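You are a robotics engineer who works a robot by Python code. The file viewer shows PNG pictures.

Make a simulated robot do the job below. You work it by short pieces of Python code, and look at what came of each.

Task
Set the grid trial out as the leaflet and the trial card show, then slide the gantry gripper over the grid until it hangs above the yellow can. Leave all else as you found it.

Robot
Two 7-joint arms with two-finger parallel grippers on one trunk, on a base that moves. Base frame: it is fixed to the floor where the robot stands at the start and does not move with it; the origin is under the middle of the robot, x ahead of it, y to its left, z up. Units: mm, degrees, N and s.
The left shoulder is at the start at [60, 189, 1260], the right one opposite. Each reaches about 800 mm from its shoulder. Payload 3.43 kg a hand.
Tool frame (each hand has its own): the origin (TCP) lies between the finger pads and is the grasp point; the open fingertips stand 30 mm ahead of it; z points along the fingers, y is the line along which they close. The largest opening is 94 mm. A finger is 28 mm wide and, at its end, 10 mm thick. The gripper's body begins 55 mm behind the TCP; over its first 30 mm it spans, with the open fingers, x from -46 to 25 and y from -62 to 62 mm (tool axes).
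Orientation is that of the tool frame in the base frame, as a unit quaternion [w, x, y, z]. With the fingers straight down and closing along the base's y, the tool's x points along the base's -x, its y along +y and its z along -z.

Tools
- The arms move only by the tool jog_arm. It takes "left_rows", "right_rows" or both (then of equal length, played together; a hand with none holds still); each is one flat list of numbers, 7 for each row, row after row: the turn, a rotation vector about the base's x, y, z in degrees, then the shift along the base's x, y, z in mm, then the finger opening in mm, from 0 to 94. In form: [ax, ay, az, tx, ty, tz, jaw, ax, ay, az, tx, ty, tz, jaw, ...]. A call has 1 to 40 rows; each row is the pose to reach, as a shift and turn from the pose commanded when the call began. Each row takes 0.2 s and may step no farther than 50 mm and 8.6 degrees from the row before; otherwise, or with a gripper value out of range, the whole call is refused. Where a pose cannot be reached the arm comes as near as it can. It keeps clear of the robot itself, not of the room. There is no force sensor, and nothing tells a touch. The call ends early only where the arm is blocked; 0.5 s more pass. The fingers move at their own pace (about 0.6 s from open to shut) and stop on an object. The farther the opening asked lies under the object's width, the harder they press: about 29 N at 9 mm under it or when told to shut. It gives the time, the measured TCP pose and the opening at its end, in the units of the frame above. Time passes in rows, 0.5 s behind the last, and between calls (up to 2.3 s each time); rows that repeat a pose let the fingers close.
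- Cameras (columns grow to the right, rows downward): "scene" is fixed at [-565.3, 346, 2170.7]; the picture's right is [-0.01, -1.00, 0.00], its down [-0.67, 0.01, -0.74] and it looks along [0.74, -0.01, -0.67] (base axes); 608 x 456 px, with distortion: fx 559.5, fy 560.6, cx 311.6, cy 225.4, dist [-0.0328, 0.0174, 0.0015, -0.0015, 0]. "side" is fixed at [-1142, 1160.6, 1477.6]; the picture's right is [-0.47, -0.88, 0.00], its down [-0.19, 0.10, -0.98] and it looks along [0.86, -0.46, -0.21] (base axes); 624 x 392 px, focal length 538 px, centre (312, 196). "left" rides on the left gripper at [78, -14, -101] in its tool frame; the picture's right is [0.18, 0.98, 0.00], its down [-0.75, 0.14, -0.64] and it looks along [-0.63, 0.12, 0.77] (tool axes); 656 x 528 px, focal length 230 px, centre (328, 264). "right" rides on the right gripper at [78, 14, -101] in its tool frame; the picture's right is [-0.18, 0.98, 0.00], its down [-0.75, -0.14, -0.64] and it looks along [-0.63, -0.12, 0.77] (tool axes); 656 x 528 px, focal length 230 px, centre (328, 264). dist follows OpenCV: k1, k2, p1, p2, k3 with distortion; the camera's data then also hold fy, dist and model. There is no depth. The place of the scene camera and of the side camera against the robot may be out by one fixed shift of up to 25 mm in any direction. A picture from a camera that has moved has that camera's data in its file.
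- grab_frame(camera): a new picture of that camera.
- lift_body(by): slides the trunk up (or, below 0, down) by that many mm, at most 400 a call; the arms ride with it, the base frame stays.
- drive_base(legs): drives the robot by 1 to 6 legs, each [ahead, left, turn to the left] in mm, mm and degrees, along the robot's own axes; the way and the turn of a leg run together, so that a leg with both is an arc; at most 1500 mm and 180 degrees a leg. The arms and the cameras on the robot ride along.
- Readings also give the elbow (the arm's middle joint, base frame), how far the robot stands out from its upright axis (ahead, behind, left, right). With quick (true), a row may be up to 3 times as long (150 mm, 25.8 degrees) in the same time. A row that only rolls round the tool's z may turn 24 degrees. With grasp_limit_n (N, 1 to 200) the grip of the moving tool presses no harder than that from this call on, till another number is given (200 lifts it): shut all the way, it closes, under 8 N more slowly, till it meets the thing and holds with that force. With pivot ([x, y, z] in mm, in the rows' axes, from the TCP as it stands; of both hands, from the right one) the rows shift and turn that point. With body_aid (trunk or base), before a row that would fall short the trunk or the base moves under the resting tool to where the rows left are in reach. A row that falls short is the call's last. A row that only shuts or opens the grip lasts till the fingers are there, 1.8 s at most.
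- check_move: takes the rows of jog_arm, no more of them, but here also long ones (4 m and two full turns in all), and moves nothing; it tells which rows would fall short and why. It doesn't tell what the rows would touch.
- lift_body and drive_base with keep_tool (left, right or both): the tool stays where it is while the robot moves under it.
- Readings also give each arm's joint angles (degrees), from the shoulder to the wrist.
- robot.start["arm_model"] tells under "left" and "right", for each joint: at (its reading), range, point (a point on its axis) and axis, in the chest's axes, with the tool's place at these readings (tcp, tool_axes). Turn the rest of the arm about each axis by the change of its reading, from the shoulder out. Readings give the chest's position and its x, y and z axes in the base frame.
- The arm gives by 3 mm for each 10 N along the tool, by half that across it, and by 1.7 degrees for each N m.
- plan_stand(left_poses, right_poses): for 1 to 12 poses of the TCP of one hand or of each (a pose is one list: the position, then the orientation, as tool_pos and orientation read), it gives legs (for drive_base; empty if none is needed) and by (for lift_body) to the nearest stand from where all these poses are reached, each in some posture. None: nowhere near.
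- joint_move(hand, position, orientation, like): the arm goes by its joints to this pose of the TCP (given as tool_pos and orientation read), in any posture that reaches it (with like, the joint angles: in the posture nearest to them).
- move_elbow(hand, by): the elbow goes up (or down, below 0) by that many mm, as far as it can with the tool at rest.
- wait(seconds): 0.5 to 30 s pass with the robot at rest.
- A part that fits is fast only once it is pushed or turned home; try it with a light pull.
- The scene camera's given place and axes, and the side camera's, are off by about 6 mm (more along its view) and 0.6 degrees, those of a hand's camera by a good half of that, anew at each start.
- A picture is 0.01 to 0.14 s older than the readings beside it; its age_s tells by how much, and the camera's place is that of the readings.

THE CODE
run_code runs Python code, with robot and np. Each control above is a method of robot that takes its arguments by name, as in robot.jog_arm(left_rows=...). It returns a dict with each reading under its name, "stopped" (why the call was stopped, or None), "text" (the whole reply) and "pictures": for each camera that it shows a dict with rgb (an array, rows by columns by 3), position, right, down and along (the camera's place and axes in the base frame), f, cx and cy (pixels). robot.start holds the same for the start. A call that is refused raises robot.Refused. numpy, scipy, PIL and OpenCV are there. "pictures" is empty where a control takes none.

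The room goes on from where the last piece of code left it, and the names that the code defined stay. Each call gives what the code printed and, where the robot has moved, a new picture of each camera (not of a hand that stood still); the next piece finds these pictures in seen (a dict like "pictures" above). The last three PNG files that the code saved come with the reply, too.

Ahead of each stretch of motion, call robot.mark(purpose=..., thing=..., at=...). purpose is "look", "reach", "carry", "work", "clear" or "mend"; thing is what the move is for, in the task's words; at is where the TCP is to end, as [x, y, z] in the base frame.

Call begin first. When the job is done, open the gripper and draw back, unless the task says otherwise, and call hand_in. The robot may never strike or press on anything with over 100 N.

Request:
begin()

```text
The code runs in /workdir/runs/start0.
clock: 0.0
left_tool_pos: [389.1, 140.5, 1206.9]
left_orientation: [0.0, 0.0, 1.0, 0.0]
left_width: 94.0
left_joint angles: [-8.4, 5.9, 13.0, 110.4, 0.0, 50.7, 8.4]
left_elbow: [159.8, 173.8, 1557.2]
right_tool_pos: [310.2, -160.4, 1244.7]
right_orientation: [-0.001, 0.0, 1.0, 0.0]
right_width: 94.1
right_joint angles: [-6.6, -7.2, 5.7, 126.5, 0.0, 55.0, 6.6]
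right_elbow: [71.4, -190.8, 1577.9]
trunk travel left (down, up): [-832.0, 158.0]
robot x, y, heading: [0.4, 0.7, -0.3]
stands out: [435.0, 265.0, 266.0, 262.0]
chest position: [0.5, 0.3, 1258.8]
chest axes: [[1.0, 0.0, -0.0008], [0.0, 1.0, 0.0001], [0.0008, -0.0001, 1.0]]
at 0 s; pictures: scene, right, left, side
```

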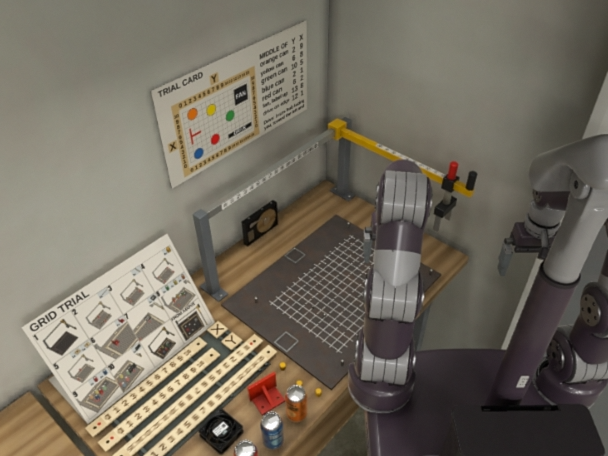

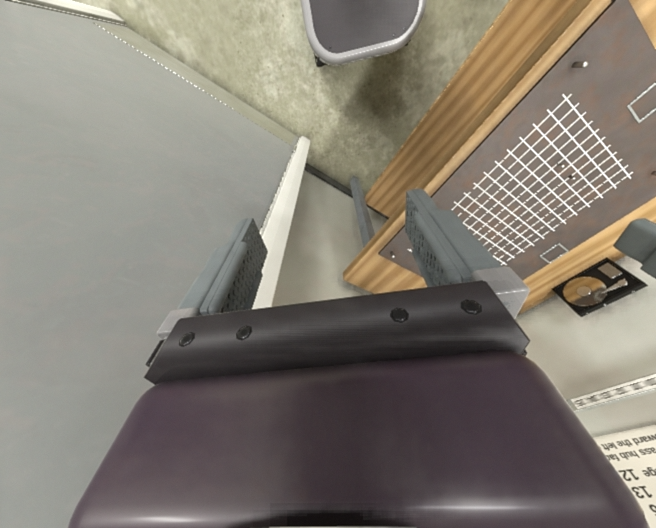

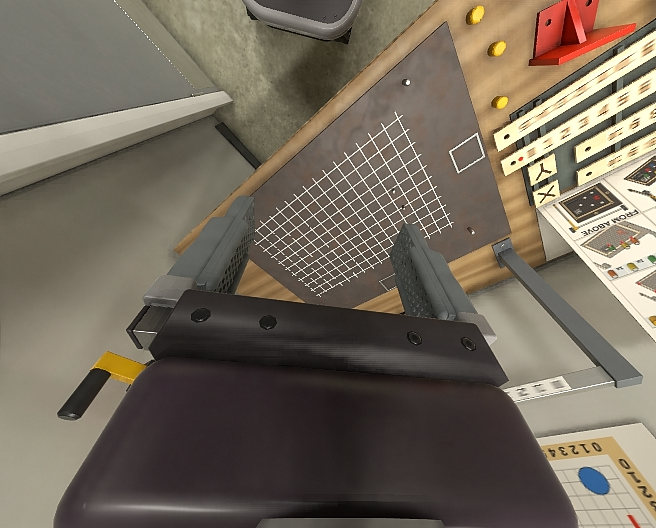

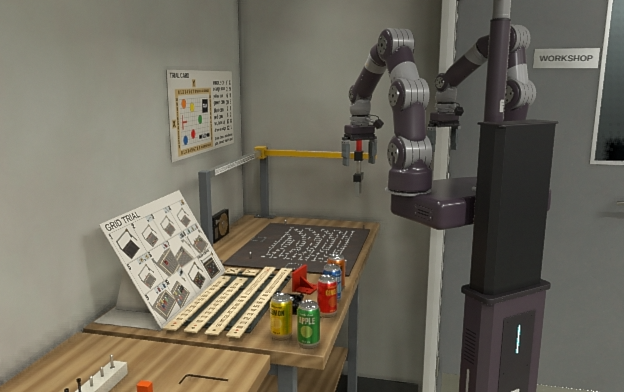

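```python
from PIL import Image
import cv2
print(robot.start.keys())
P=robot.start['pictures']
for k,v in P.items():
    print(k,{a:(b if a!='rgb' else b.shape) for a,b in v.items()})
def crop(img,box,s,name):
    im=Image.fromarray(img).crop(box)
    im=im.resize((int(im.width*s),int(im.height*s)),Image.LANCZOS); im.save(name)
crop(P['scene']['rgb'],(140,10,320,200),5,'a.png')
crop(P['scene']['rgb'],(10,220,340,456),4,'b.png')
crop(P['side']['rgb'],(80,130,400,392),4,'c.png')
print(robot.start['arm_model'])
```

```text
dict_keys(['stopped', 'text', 'clock', 'left_tool_pos', 'left_orientation', 'left_width', 'left_joint angles', 'left_elbow', 'right_tool_pos', 'right_orientation', 'right_width', 'right_joint angles', 'right_elbow', 'trunk travel left (down, up)', 'robot x, y, heading', 'stands out', 'chest position', 'chest axes', 'pictures', 'arm_model'])
scene {'position': array([-565.3,  346. , 2170.7]), 'right': array([-0.0101, -0.9999,  0.    ]), 'down': array([-0.6743,  0.0068, -0.7384]), 'along': array([ 0.7384, -0.0075, -0.6744]), 'f': 559.5, 'cx': 311.6, 'cy': 225.4, 'fy': 560.6, 'dist': array([-0.0328,  0.0174,  0.0015, -0.0015,  0.    ]), 'model': 'radial', 'age_s': 0.113, 'rgb': (456, 608, 3)}
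right {'position': array([ 233. , -145.1, 1347. ]), 'right': array([ 1.840e-01,  9.829e-01, -8.000e-04]), 'down': array([ 0.7546, -0.1407,  0.6409]), 'along': array([ 0.6299, -0.1186, -0.7676]), 'f': 230.1, 'cx': 328.0, 'cy': 264.0, 'age_s': 0.117, 'rgb': (528, 656, 3)}
left {'position': array([ 311.3,  126.4, 1307.3]), 'right': array([-1.856e-01,  9.826e-01, -8.000e-04]), 'down': array([0.7536, 0.1428, 0.6417]), 'along': array([ 0.6306,  0.1184, -0.7671]), 'f': 230.1, 'cx': 328.0, 'cy': 264.0, 'age_s': 0.127, 'rgb': (528, 656, 3)}
side {'position': array([-1142. ,  1160.6,  1477.6]), 'right': array([-0.4738, -0.8806,  0.    ]), 'down': array([-0.1892,  0.1018, -0.9766]), 'along': array([ 0.8601, -0.4627, -0.2149]), 'f': 538.5, 'cx': 312.0, 'cy': 196.0, 'age_s': 0.1, 'rgb': (392, 624, 3)}
{'left': {'at': [-8.39, 5.9, 12.99, 110.39, 0.0, 50.72, 8.39], 'range': [[-129.0, 129.0], [-18.0, 155.0], [-26.0, 95.0], [2.0, 147.0], [-164.0, 164.0], [-115.0, 55.0], [-172.0, 172.0]], 'point': [[59.1, 188.9, -99.6], [59.0, 188.9, 0.4], [75.0, 186.5, 158.4], [158.2, 174.3, 297.4], [246.2, 161.3, 269.5], [387.2, 140.5, 153.2], [387.3, 140.5, 83.2]], 'axis': [[-0.0008, 0.0001, 1.0], [0.146, 0.9893, 0.0], [0.146, 0.9893, 0.0], [0.146, 0.9893, 0.0], [-0.7663, 0.113, 0.6324], [0.146, 0.9893, 0.0001], [-0.0008, 0.0001, 1.0]], 'slides': [False, False, False, False, False, False, False], 'tcp': [387.4, 140.5, -51.8], 'tool_axes': [[-1.0, 0.0, -0.0008], [0.0, 1.0, -0.0001], [0.0008, -0.0001, -1.0]]}, 'right': {'at': [-6.59, -7.19, 5.68, 126.51, 0.0, 55.0, 6.58], 'range': [[-129.0, 129.0], [-18.0, 155.0], [-26.0, 95.0], [2.0, 147.0], [-164.0, 164.0], [-115.0, 55.0], [-172.0, 172.0]], 'point': [[59.1, -188.8, -99.5], [59.0, -188.7, 0.5], [39.2, -191.0, 158.0], [69.3, -187.5, 317.6], [159.5, -177.1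, 296.4], [309.3, -159.8, 191.1], [309.3, -159.8, 121.1]], 'axis': [[0.0008, -0.0001, -1.0], [-0.1147, 0.9934, -0.0002], [-0.1147, 0.9934, -0.0002], [-0.1147, 0.9934, -0.0002], [0.8142, 0.094, -0.5729], [-0.1148, 0.9934, -0.0002], [0.0008, -0.0001, -1.0]], 'slides': [False, False, False, False, False, False, False], 'tcp': [309.4, -159.8, -13.9], 'tool_axes': [[-1.0, -0.0001, -0.0008], [-0.0001, 1.0, -0.0001], [0.0008, -0.0001, -1.0]]}}
at 0 s; pictures: a.png, b.png, c.png
```

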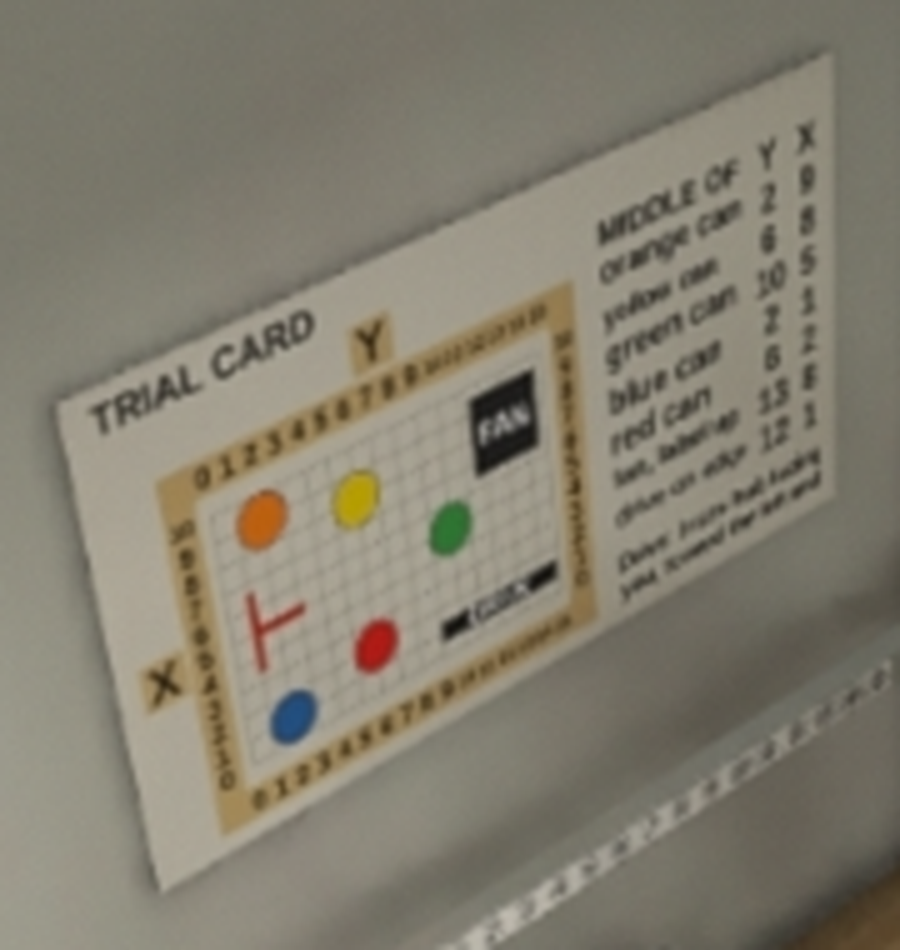

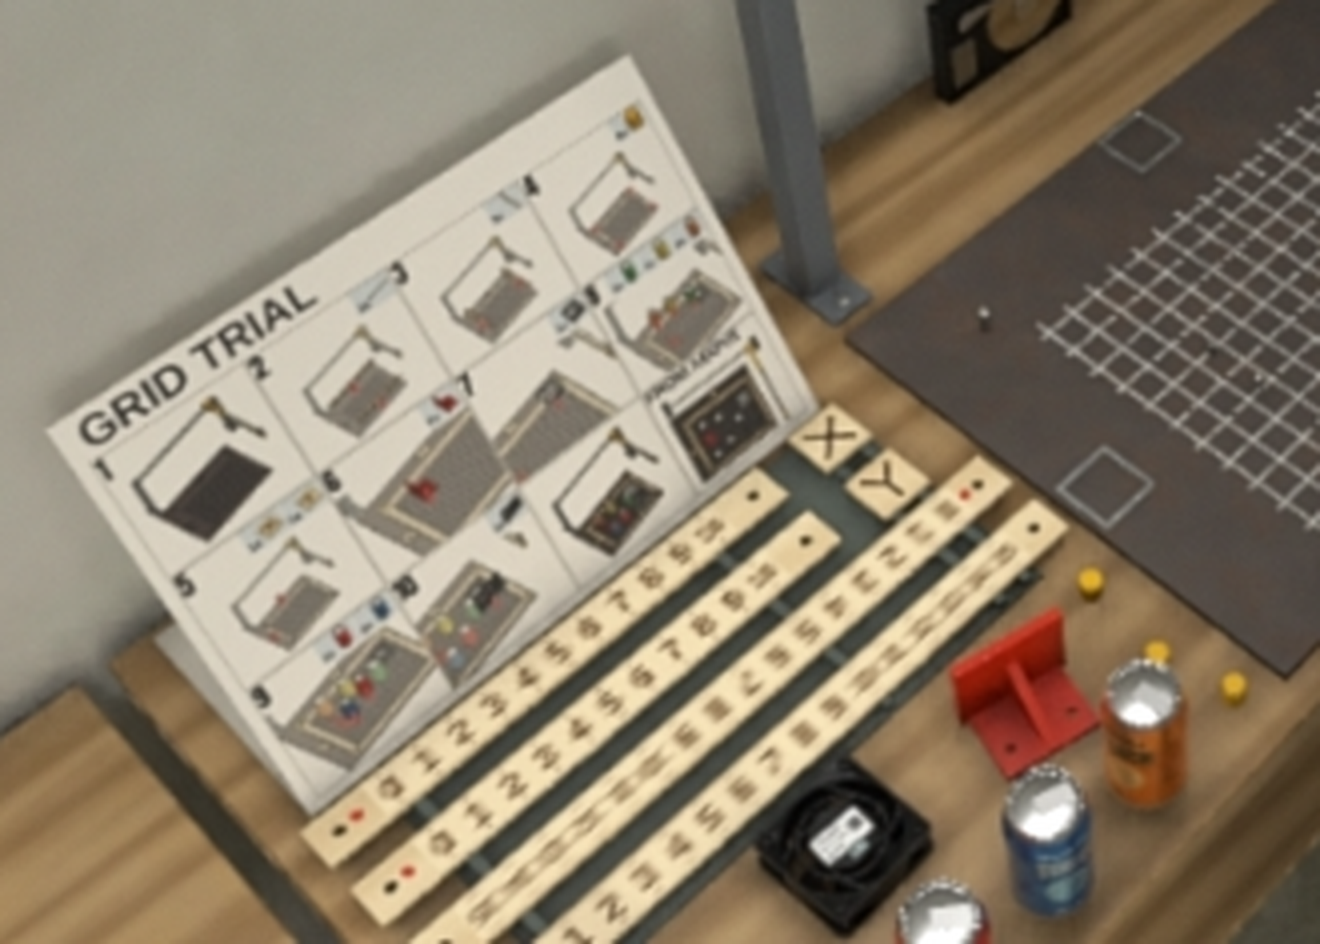

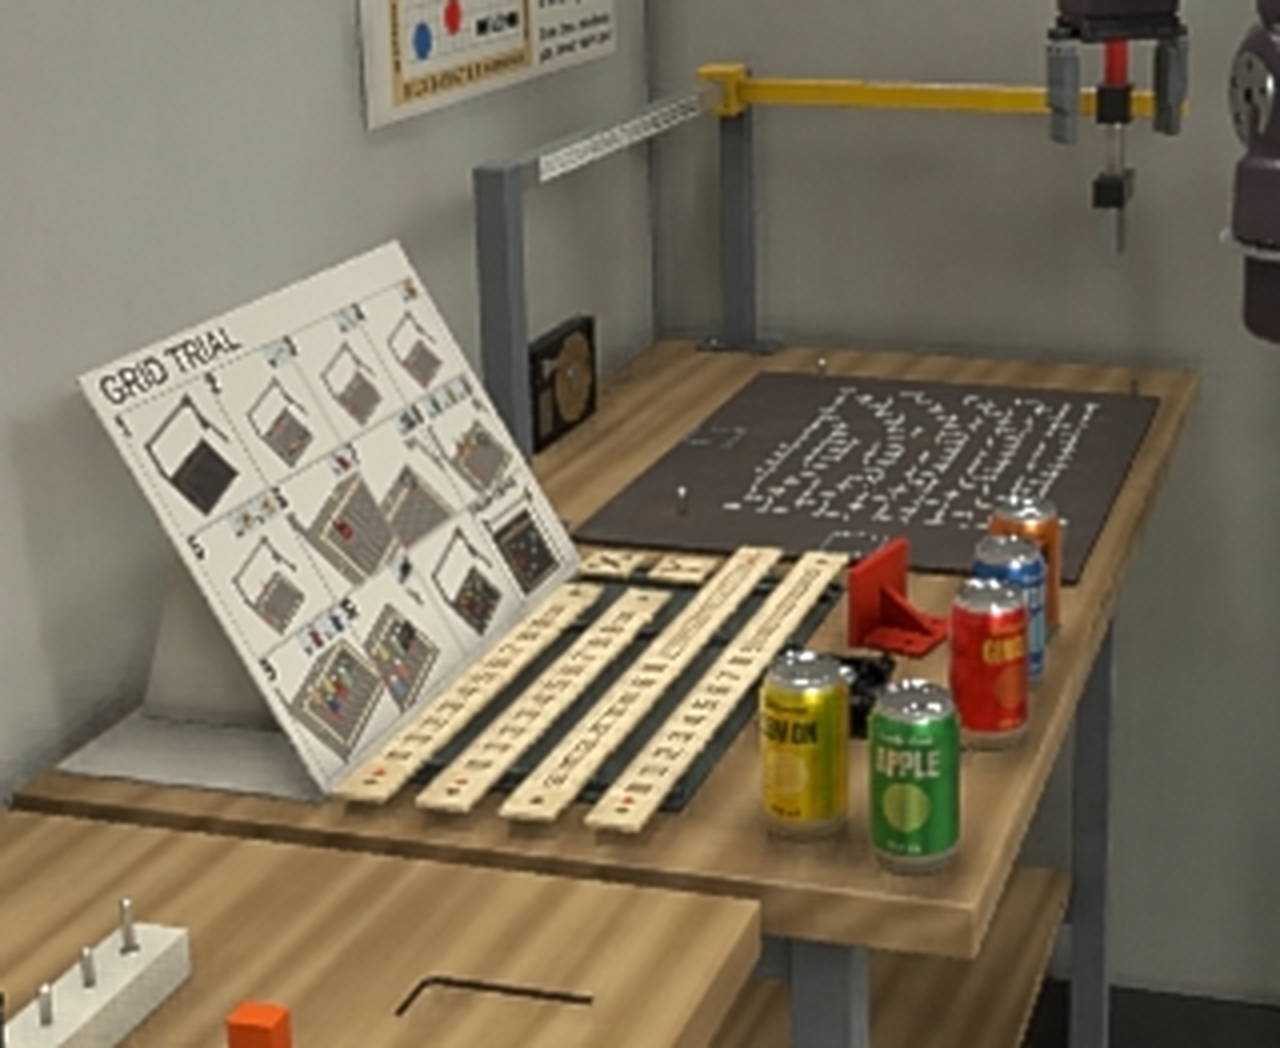

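```python
from scipy.spatial.transform import Rotation as Rot
from scipy.optimize import least_squares
np.set_printoptions(precision=2,suppress=True,linewidth=150)
def ray(c,u,v):
    fx=c['f'];fy=c.get('fy',fx)
    if 'dist' in c and c['dist'] is not None:
        K=np.array([[fx,0,c['cx']],[0,fy,c['cy']],[0,0,1.]])
        x,y=cv2.undistortPoints(np.array([[[u,v]]],float),K,np.array(c['dist'],float))[0,0]
    else: x=(u-c['cx'])/fx;y=(v-c['cy'])/fy
    d=x*np.array(c['right'])+y*np.array(c['down'])+np.array(c['along'])
    return np.array(c['position'],float),d/np.linalg.norm(d)
def proj(c,p):
    p=np.atleast_2d(np.array(p,float))-np.array(c['position'])
    x=p@np.array(c['right']);y=p@np.array(c['down']);z=p@np.array(c['along'])
    x=x/z;y=y/z
    if 'dist' in c and c['dist'] is not None:
        k1,k2,p1,p2,k3=c['dist'];r2=x*x+y*y;f=1+k1*r2+k2*r2*r2+k3*r2**3
        x,y=x*f+2*p1*x*y+p2*(r2+2*x*x),y*f+p1*(r2+2*y*y)+2*p2*x*y
    return np.stack([c['f']*x+c['cx'],c.get('fy',c['f'])*y+c['cy']],1)
def onz(c,u,v,z):
    o,d=ray(c,u,v);return o+d*(z-o[2])/d[2]
def tri(obs):
    A=np.zeros((3,3));b=np.zeros(3)
    for c,u,v in obs:
        o,d=ray(c,u,v);M=np.eye(3)-np.outer(d,d);A+=M;b+=M@o
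    p=np.linalg.solve(A,b)
    return p,[round(float(np.linalg.norm(proj(c,p)[0]-[u,v])),1) for c,u,v in obs]
S,D,L0,R0=P['scene'],P['side'],P['left'],P['right']
crop(P['left']['rgb'],(328,0,656,264),4,'a.png')
crop(P['scene']['rgb'],(190,100,490,400),4,'b.png')
crop(P['right']['rgb'],(328,0,656,330),4,'c.png')
```

```text
at 0 s; pictures: a.png, b.png, c.png
```

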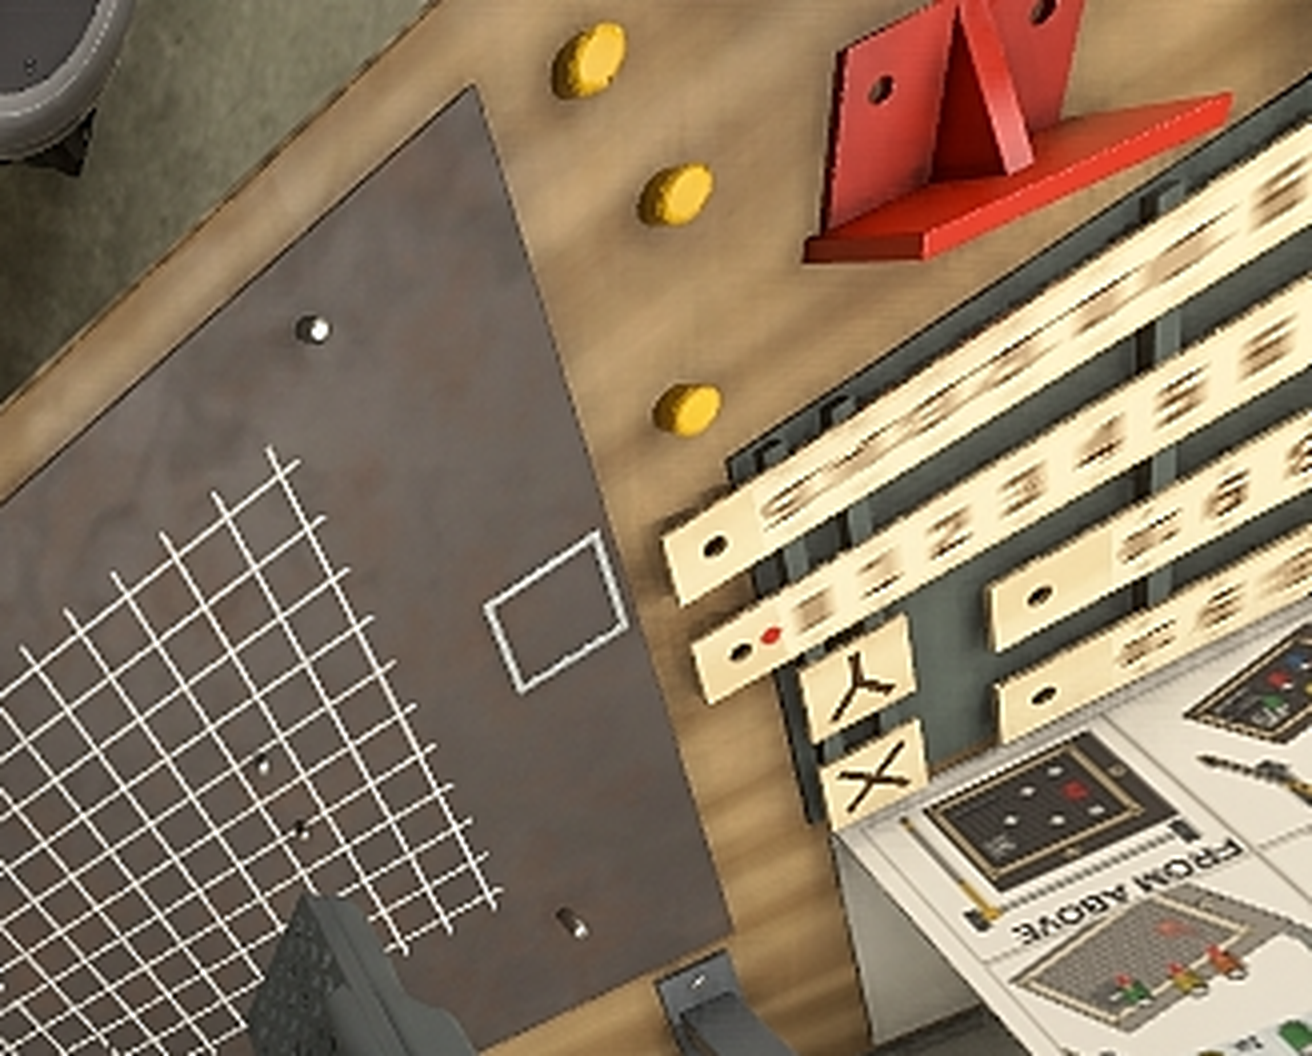

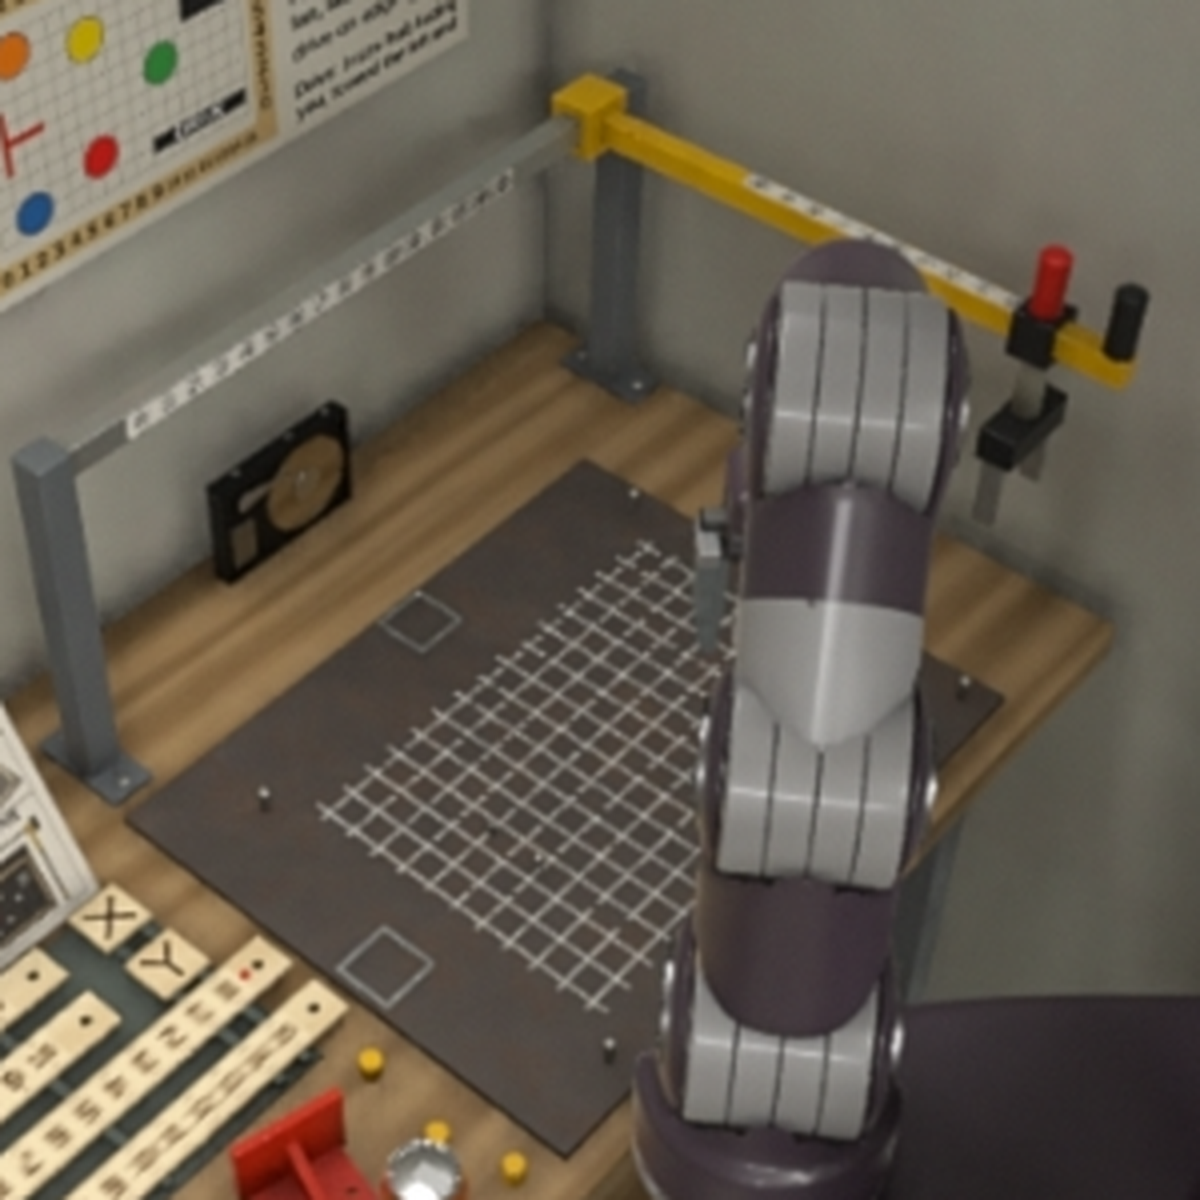

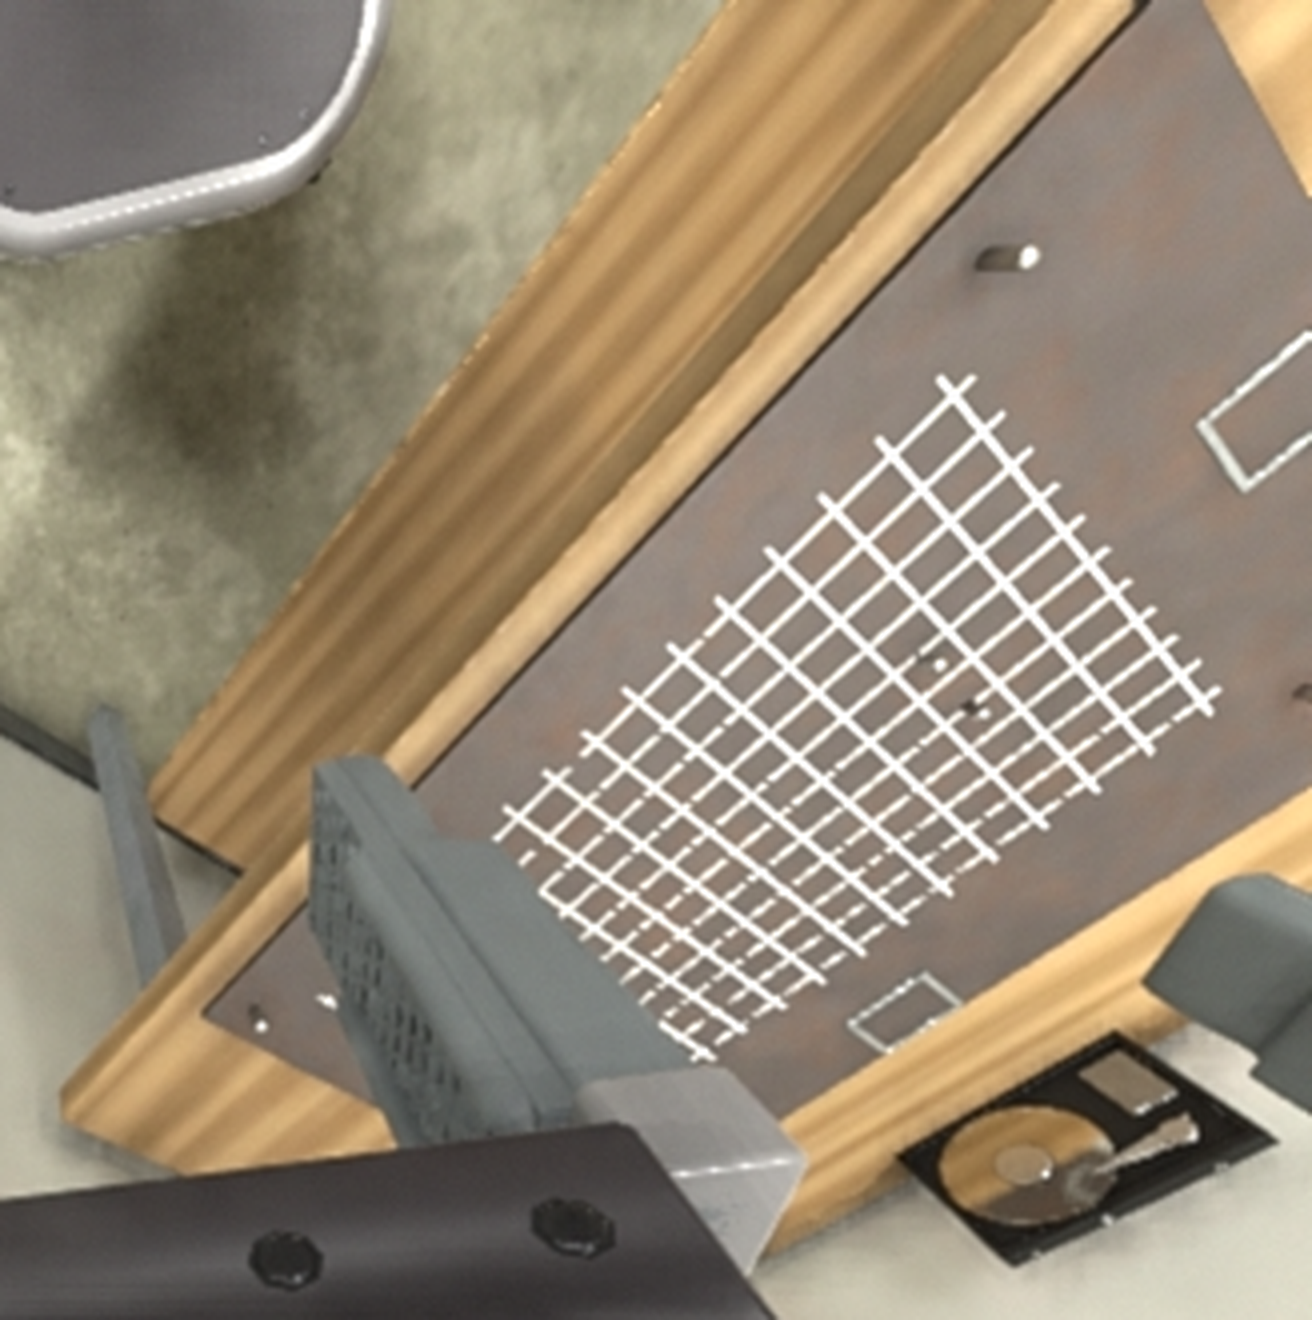

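```python
def cs(x,y):return (S,190+x/4,100+y/4)
def cl(x,y):return (L0,328+x/4,y/4)
def cr(x,y):return (R0,328+x/4,y/4)
def cd(x,y):return (D,80+x/4,130+y/4)
def cs2(x,y):return (S,10+x/4,220+y/4)
pts={
'mat FL':[cs(566,1157),cl(473,86),cd(1078,582)],
'mat BL':[cs(127,820),cl(735,931),cd(575,540)],
'mat BR':[cs(584,459),cd(760,373)],
'mat FR':[cs(1003,699),cr(203,1016),cd(1160,397)],
'grid00':[cs(594,1001),cl(280,472),cr(954,393)],
'grid0,10':[cs(329,812),cl(489,896),cr(1204,702)],
'pinFL top':[cs(609,1044),cl(318,330),cr(1029,256)],
'pinBL top':[cs(264,792),cl(579,929),cd(682,492)],
'pinFR top':[cs(965,682),cr(261,1025)],
'pinBR top':[cs(634,493),cd(822,362)],
'leaf TR':[cs2(630,55),cd(397,241)],
'leaf TL':[cs2(48,431),cd(79,376)],
'leaf BL':[cs2(310,810),cd(327,795)],
'leaf BR':[cs2(818,410),cd(585,567),cl(833,832)],
'cap1':[cs(370,1058),cl(696,407)],
'cap2':[cs(437,1131),cl(688,190)],
'cap3':[cs(514,1163),cl(601,55)],
'red knob top':[cs(1056,255),],
'post top':[cs(42,452),cd(497,168)],
'carriage top':[cs(590,92),cd(722,68)],
'orange top':[cs2(1143,695),cd(1025,508)],
'blue top':[cs2(1045,805),cd(1010,548)],
'red top':[cs2(942,920),cd(990,592)],
}
for k,v in pts.items():
    if len(v)>1: print(k,*tri(v))
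```

```text
mat FL [232.58 281.04 856.9 ] [1.6, 5.3, 1.2]
mat BL [518.61 603.38 855.22] [1.2, 3.4, 1.3]
mat BR [932.87 247.21 856.9 ] [1.2, 1.0]
mat FR [634.16 -75.98 858.51] [0.4, 3.3, 2.0]
grid00 [348.3  256.25 856.84] [2.7, 2.6, 3.1]
grid0,10 [520.99 450.66 852.88] [2.7, 2.3, 2.7]
pinFL top [301.45 248.58 875.38] [2.6, 3.4, 3.6]
pinBL top [526.86 499.51 876.58] [1.2, 5.1, 2.2]
pinFR top [633.16 -44.86 873.68] [1.6, 1.9]
pinBR top [859.57 207.74 881.81] [1.2, 0.9]
leaf TR [ 555.56  731.14 1121.68] [0.7, 0.6]
leaf TL [ 238.01 1012.75 1123.06] [0.6, 0.6]
leaf BL [140.37 901.36 860.59] [0.5, 0.5]
leaf BR [454.71 616.75 853.26] [1.6, 1.7, 4.5]
cap1 [300.38 411.1  862.01] [2.7, 4.6]
cap2 [243.99 365.15 863.53] [2.5, 4.7]
cap3 [219.97 314.69 864.7 ] [2.3, 4.6]
post top [ 585.28  637.73 1169.51] [0.4, 0.4]
carriage top [1022.81  247.28 1179.56] [1.2, 0.9]
orange top [160.22 377.54 958.36] [0.4, 0.3]
blue top [ 87.96 433.32 959.99] [0.2, 0.2]
red top [ 19.49 488.27 960.45] [0.5, 0.4]
at 0 s; pictures: none, as the robot has not moved
```

```python
O=np.array([348.3,256.25,0]);th=np.radians(48.4)
V=np.array([np.cos(th),np.sin(th),0]);U=np.array([np.sin(th),-np.cos(th),0]);Z=np.array([0,0,1.])
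def W(u,v,z):return O+u*U+v*V+z*Z
def B(p):
    p=np.array(p,float)-O;return np.array([p@U,p@V,p[2]])
def rect(c,o,ex,ey,w,h,s,interp=cv2.INTER_CUBIC):
    xs,ys=np.meshgrid((np.arange(int(w*s))+.5)/s,(np.arange(int(h*s))+.5)/s)
    p=o+xs[...,None]*ex+ys[...,None]*ey
    p=p.reshape(-1,3)
    uv=proj(c,p)
    bad=((p-np.array(c['position']))@np.array(c['along']))<1
    uv[bad]=-100
    uv=uv.reshape(xs.shape+(2,)).astype(np.float32)-0.5
    return cv2.remap(c['rgb'],uv[...,0],uv[...,1],interp)
def top(c,u0,u1,v0,v1,z,s,name=None,step=50):
    im=rect(c,W(u0,v1,z),U,-V,u1-u0,v1-v0,s).copy()
    if step:
        for u in range(int(np.ceil(u0/step))*step,int(u1)+1,step):
            x=int(round((u-u0)*s));cv2.line(im,(x,0),(x,8),(0,255,255),1);cv2.putText(im,str(u),(x+2,20),0,0.4,(0,255,255),1)
            for v in range(int(np.ceil(v0/step))*step,int(v1)+1,step):
                y=int(round((v1-v)*s));cv2.drawMarker(im,(x,y),(0,255,255),cv2.MARKER_CROSS,5,1)
        for v in range(int(np.ceil(v0/step))*step,int(v1)+1,step):
            y=int(round((v1-v)*s));cv2.putText(im,str(v),(2,y-2),0,0.4,(0,255,255),1)
    if name: Image.fromarray(im).save(name)
    return im
top(S,-750,600,-200,560,857,1.1,'a.png',100)
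im1=top(L0,-500,700,-900,300,120,0.6,None,100);im2=top(R0,-500,700,-900,300,120,0.6,None,100)
Image.fromarray(np.hstack([im1,im2])).save('b.png')
TL=np.array([238.01,1012.75,1123.06]);TR=np.array([555.56,731.14,1121.68]);BL=np.array([140.37,901.36,860.59])
ex=(TR-TL)/np.linalg.norm(TR-TL);ey=(BL-TL)/np.linalg.norm(BL-TL)
Image.fromarray(rect(S,TL-5*ex-5*ey,ex,ey,435,312,3.4)).save('c.png')
for k,v in pts.items():
    if len(v)>1: print(k,B(tri(v)[0]))
print(B([0,0,0]))
```

```text
mat FL [-103.    -58.29  856.9 ]
mat BL [-103.11  372.65  855.22]
mat BR [443.15 381.35 856.9 ]
mat FR [434.34 -58.65 858.51]
grid00 [  0.    -0.   856.84]
grid0,10 [  0.06 260.04 852.88]
pinFL top [-29.95 -36.84 875.38]
pinBL top [-27.98 300.46 876.58]
pinFR top [412.93 -36.04 873.68]
pinBR top [414.53 303.17 881.81]
leaf TR [-160.31  492.73 1121.68]
leaf TL [-584.73  492.48 1123.06]
leaf BL [-583.8   344.36  860.59]
leaf BR [-159.77  340.23  853.26]
cap1 [-138.64   83.98  862.01]
cap2 [-150.3    12.18  863.53]
cap3 [-134.76  -41.5   864.7 ]
post top [ -76.06  442.6  1169.51]
carriage top [ 510.35  441.11 1179.56]
orange top [-221.17  -34.17  958.36]
blue top [-312.24  -40.43  959.99]
red top [-399.93  -44.81  960.45]
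[ -90.33 -422.87    0.  ]
at 0 s; pictures: a.png, b.png, c.png
```

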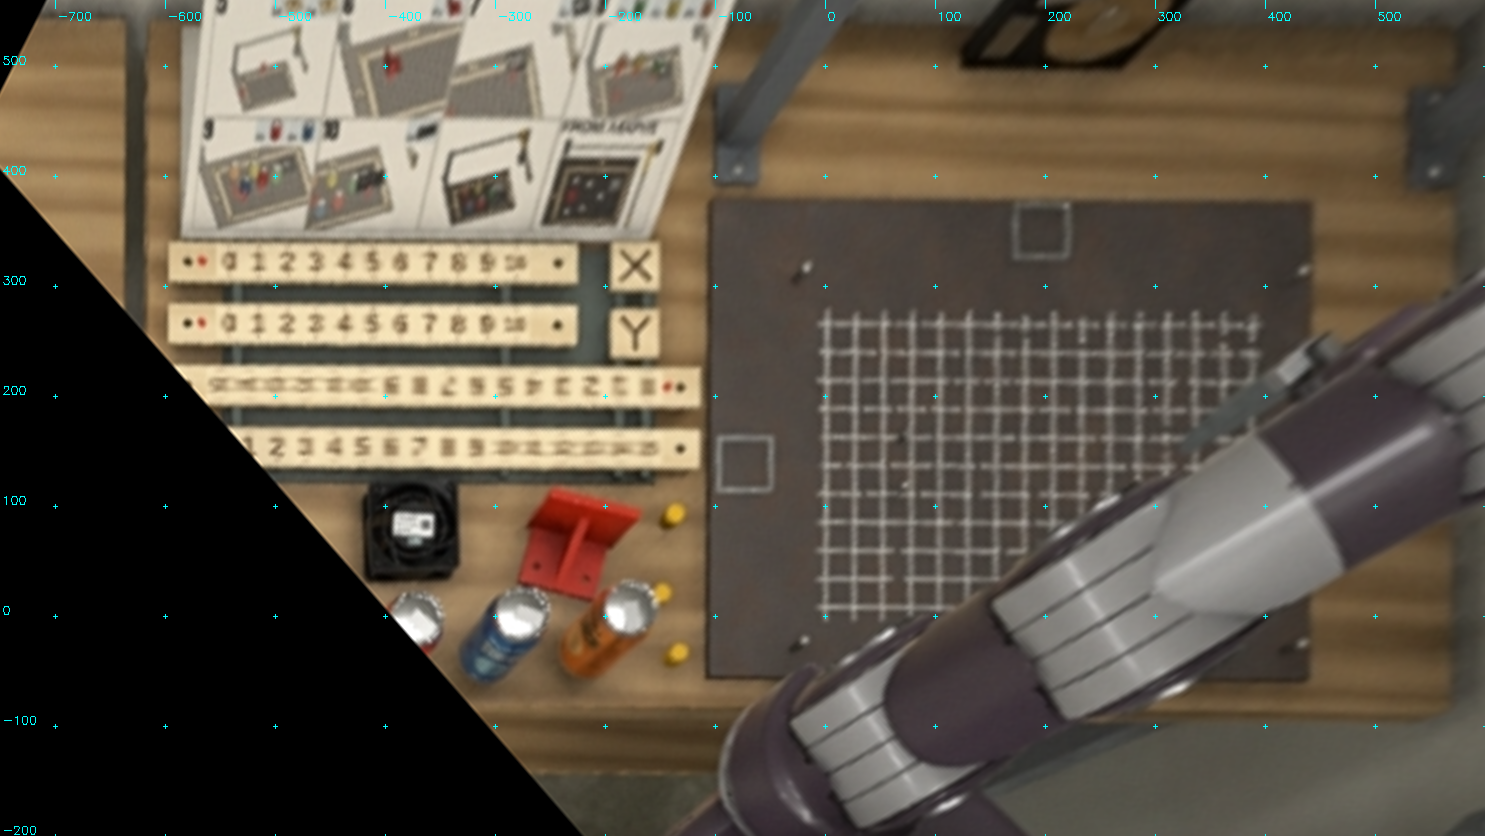

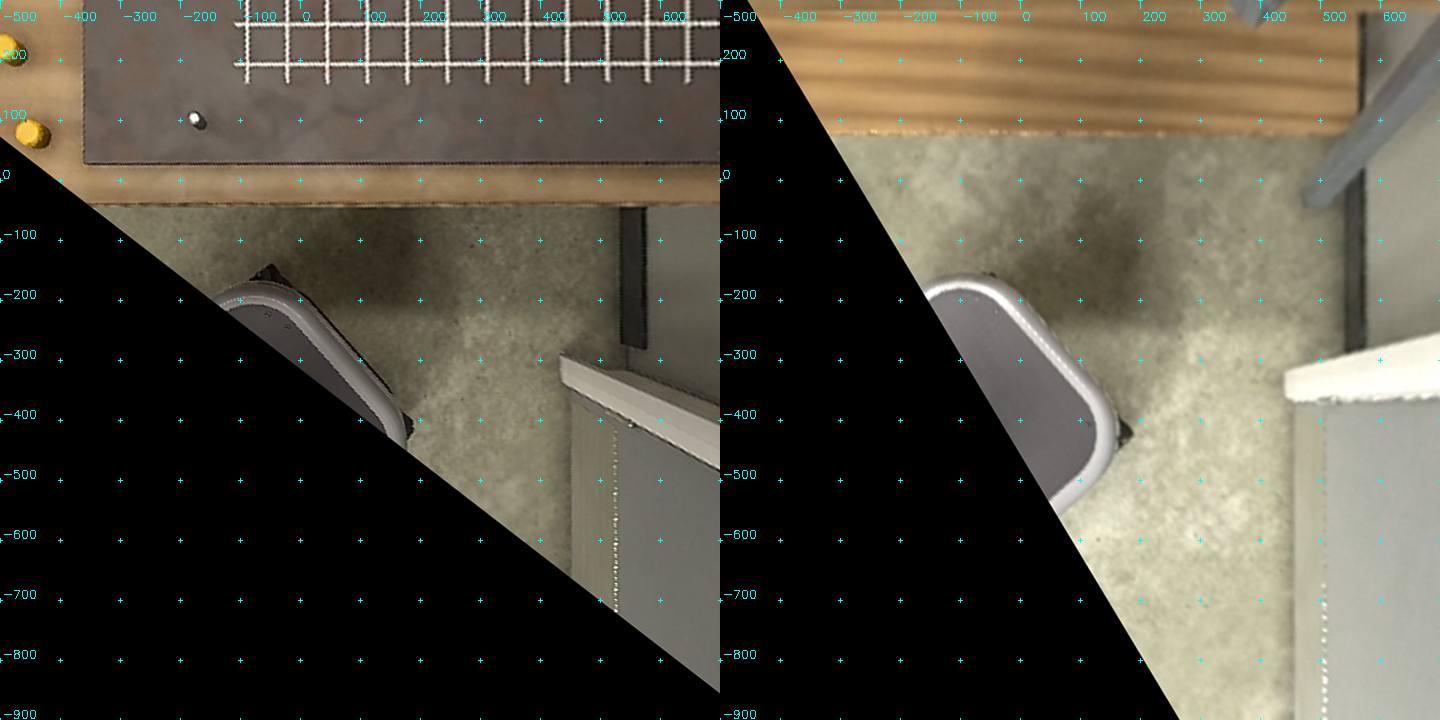

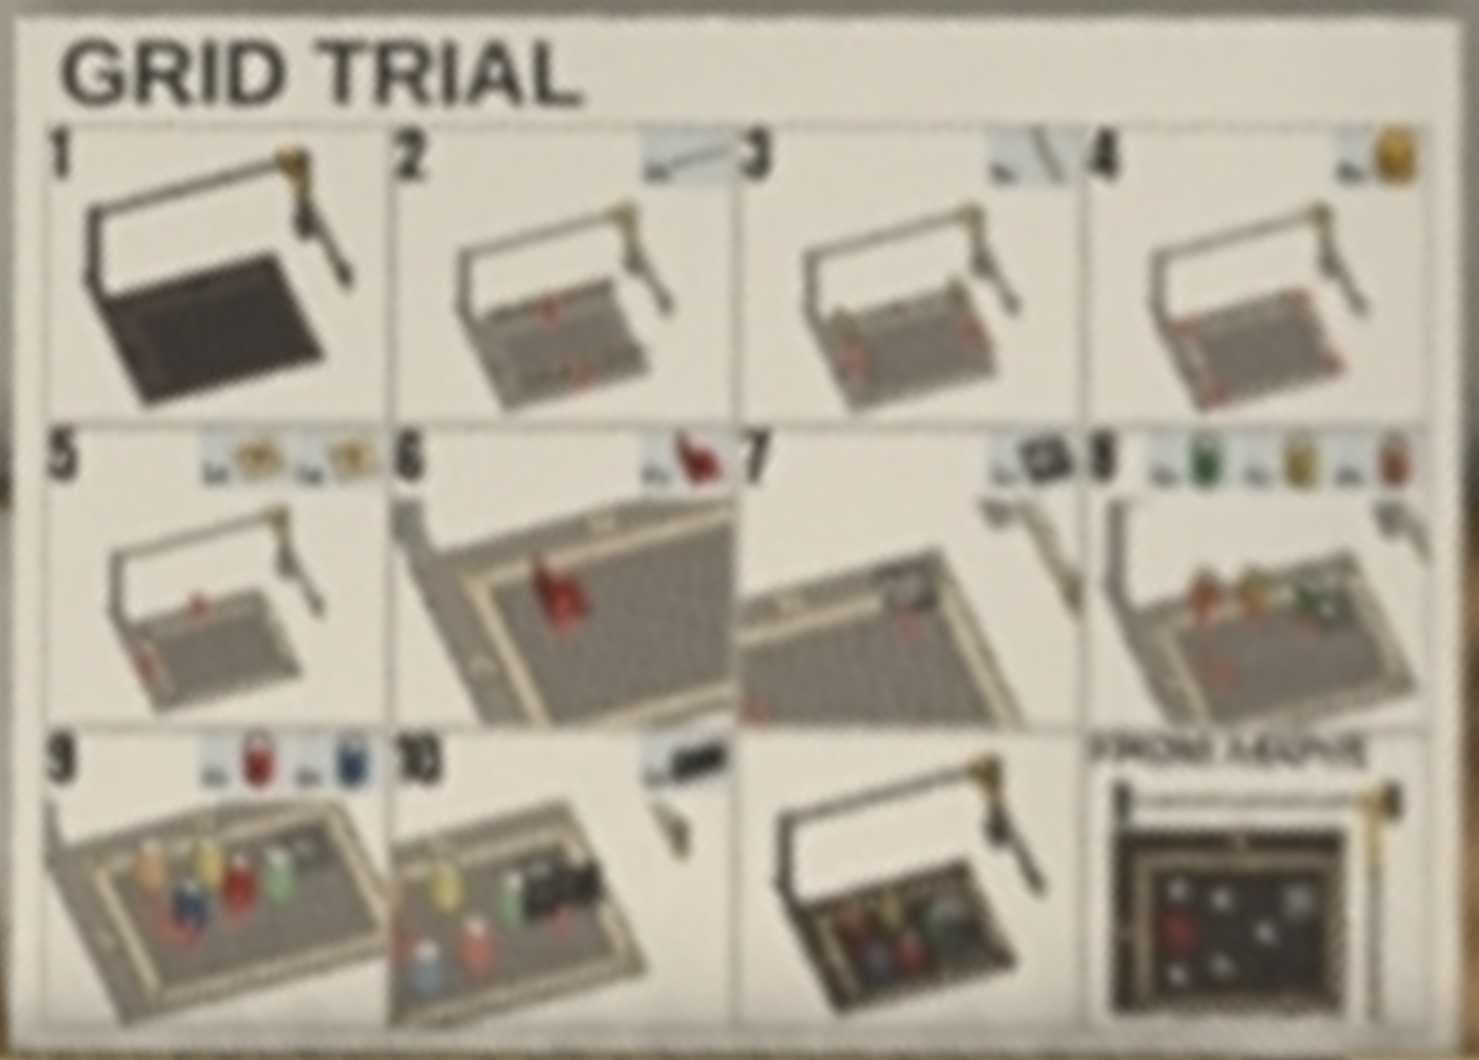

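```python
crop(D['rgb'],(155,60,275,180),9,'t.png')
def ca(x,y):return (S,140+x/5,10+y/5)
for k,o in {'card TL':[ca(55,404),(D,166.5,70)],'card TR':[ca(832,52),(D,231.8,71)],'card BL':[ca(161,891),(D,172.5,162.5)],'card BR':[ca(835,497),(D,234.5,143)],
  'shelf':[cr(155,812),cd(1066,872)],
  'drive TL':[cs(207,487),cd(530,345),cr(1277,1140)],'drive TR':[cs(336,400),cd(590,316),cr(1015,1266)],'drive BLf':[cs(230,584),cr(1116,1032)],'drive BRf':[cs(353,497),cr(899,1155),cd(597,412)],
  'redknob':[cs(1056,255),(D,359,139)],'blackknob':[cs(1131,293),(L0,66,416)],
  'bench FR':[cs(1112,627),cd(1199,374),cr(62,1103)]}.items():
    p,e=tri(o);print(k,B(p),e)
ims=[robot.grab_frame(camera='scene')['pictures']['scene'] for i in range(6)]
Sm=dict(S);Sm['rgb']=np.mean([i['rgb'] for i in ims]+[S['rgb']],0).astype(np.uint8)
Image.fromarray(rect(Sm,W(-80,558,1590),U,-Z,620,360,2.4)).save('a.png')
a=Image.fromarray(L0['rgb']).crop((230,0,380,60)).resize((1200,480),Image.LANCZOS);b=Image.fromarray(R0['rgb']).crop((290,0,440,75)).resize((1200,600),Image.LANCZOS)
Image.fromarray(np.vstack([np.array(a),np.array(b)])).save('b.png')
Image.fromarray(np.rot90(R0['rgb'][380:,500:],2)).resize((156*6,148*6),Image.LANCZOS).save('c.png')
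```

```text
card TL [ -78.5   557.45 1499.92] [0.9, 0.7]
card TR [ 486.42  553.92 1501.94] [1.4, 1.0]
card BL [ -77.47  555.64 1197.5 ] [0.5, 0.4]
card BR [ 486.12  552.59 1197.27] [0.8, 0.7]
shelf [512.08  49.78 270.83] [0.6, 0.6]
drive TL [122.71 509.02 955.87] [1.7, 2.1, 6.5]
drive TR [268.75 508.15 953.56] [1.9, 0.9, 3.9]
drive BLf [124.88 500.95 846.37] [2.1, 2.5]
drive BRf [268.81 499.26 851.15] [1.4, 3.5, 1.8]
redknob [ 502.66    7.76 1226.82] [1.4, 1.0]
blackknob [ 513.01  -57.36 1212.22] [1.7, 3.9]
bench FR [562.08 -86.02 851.01] [2.2, 2.1, 5.0]
at 0 s; pictures: a.png, b.png, c.png
```

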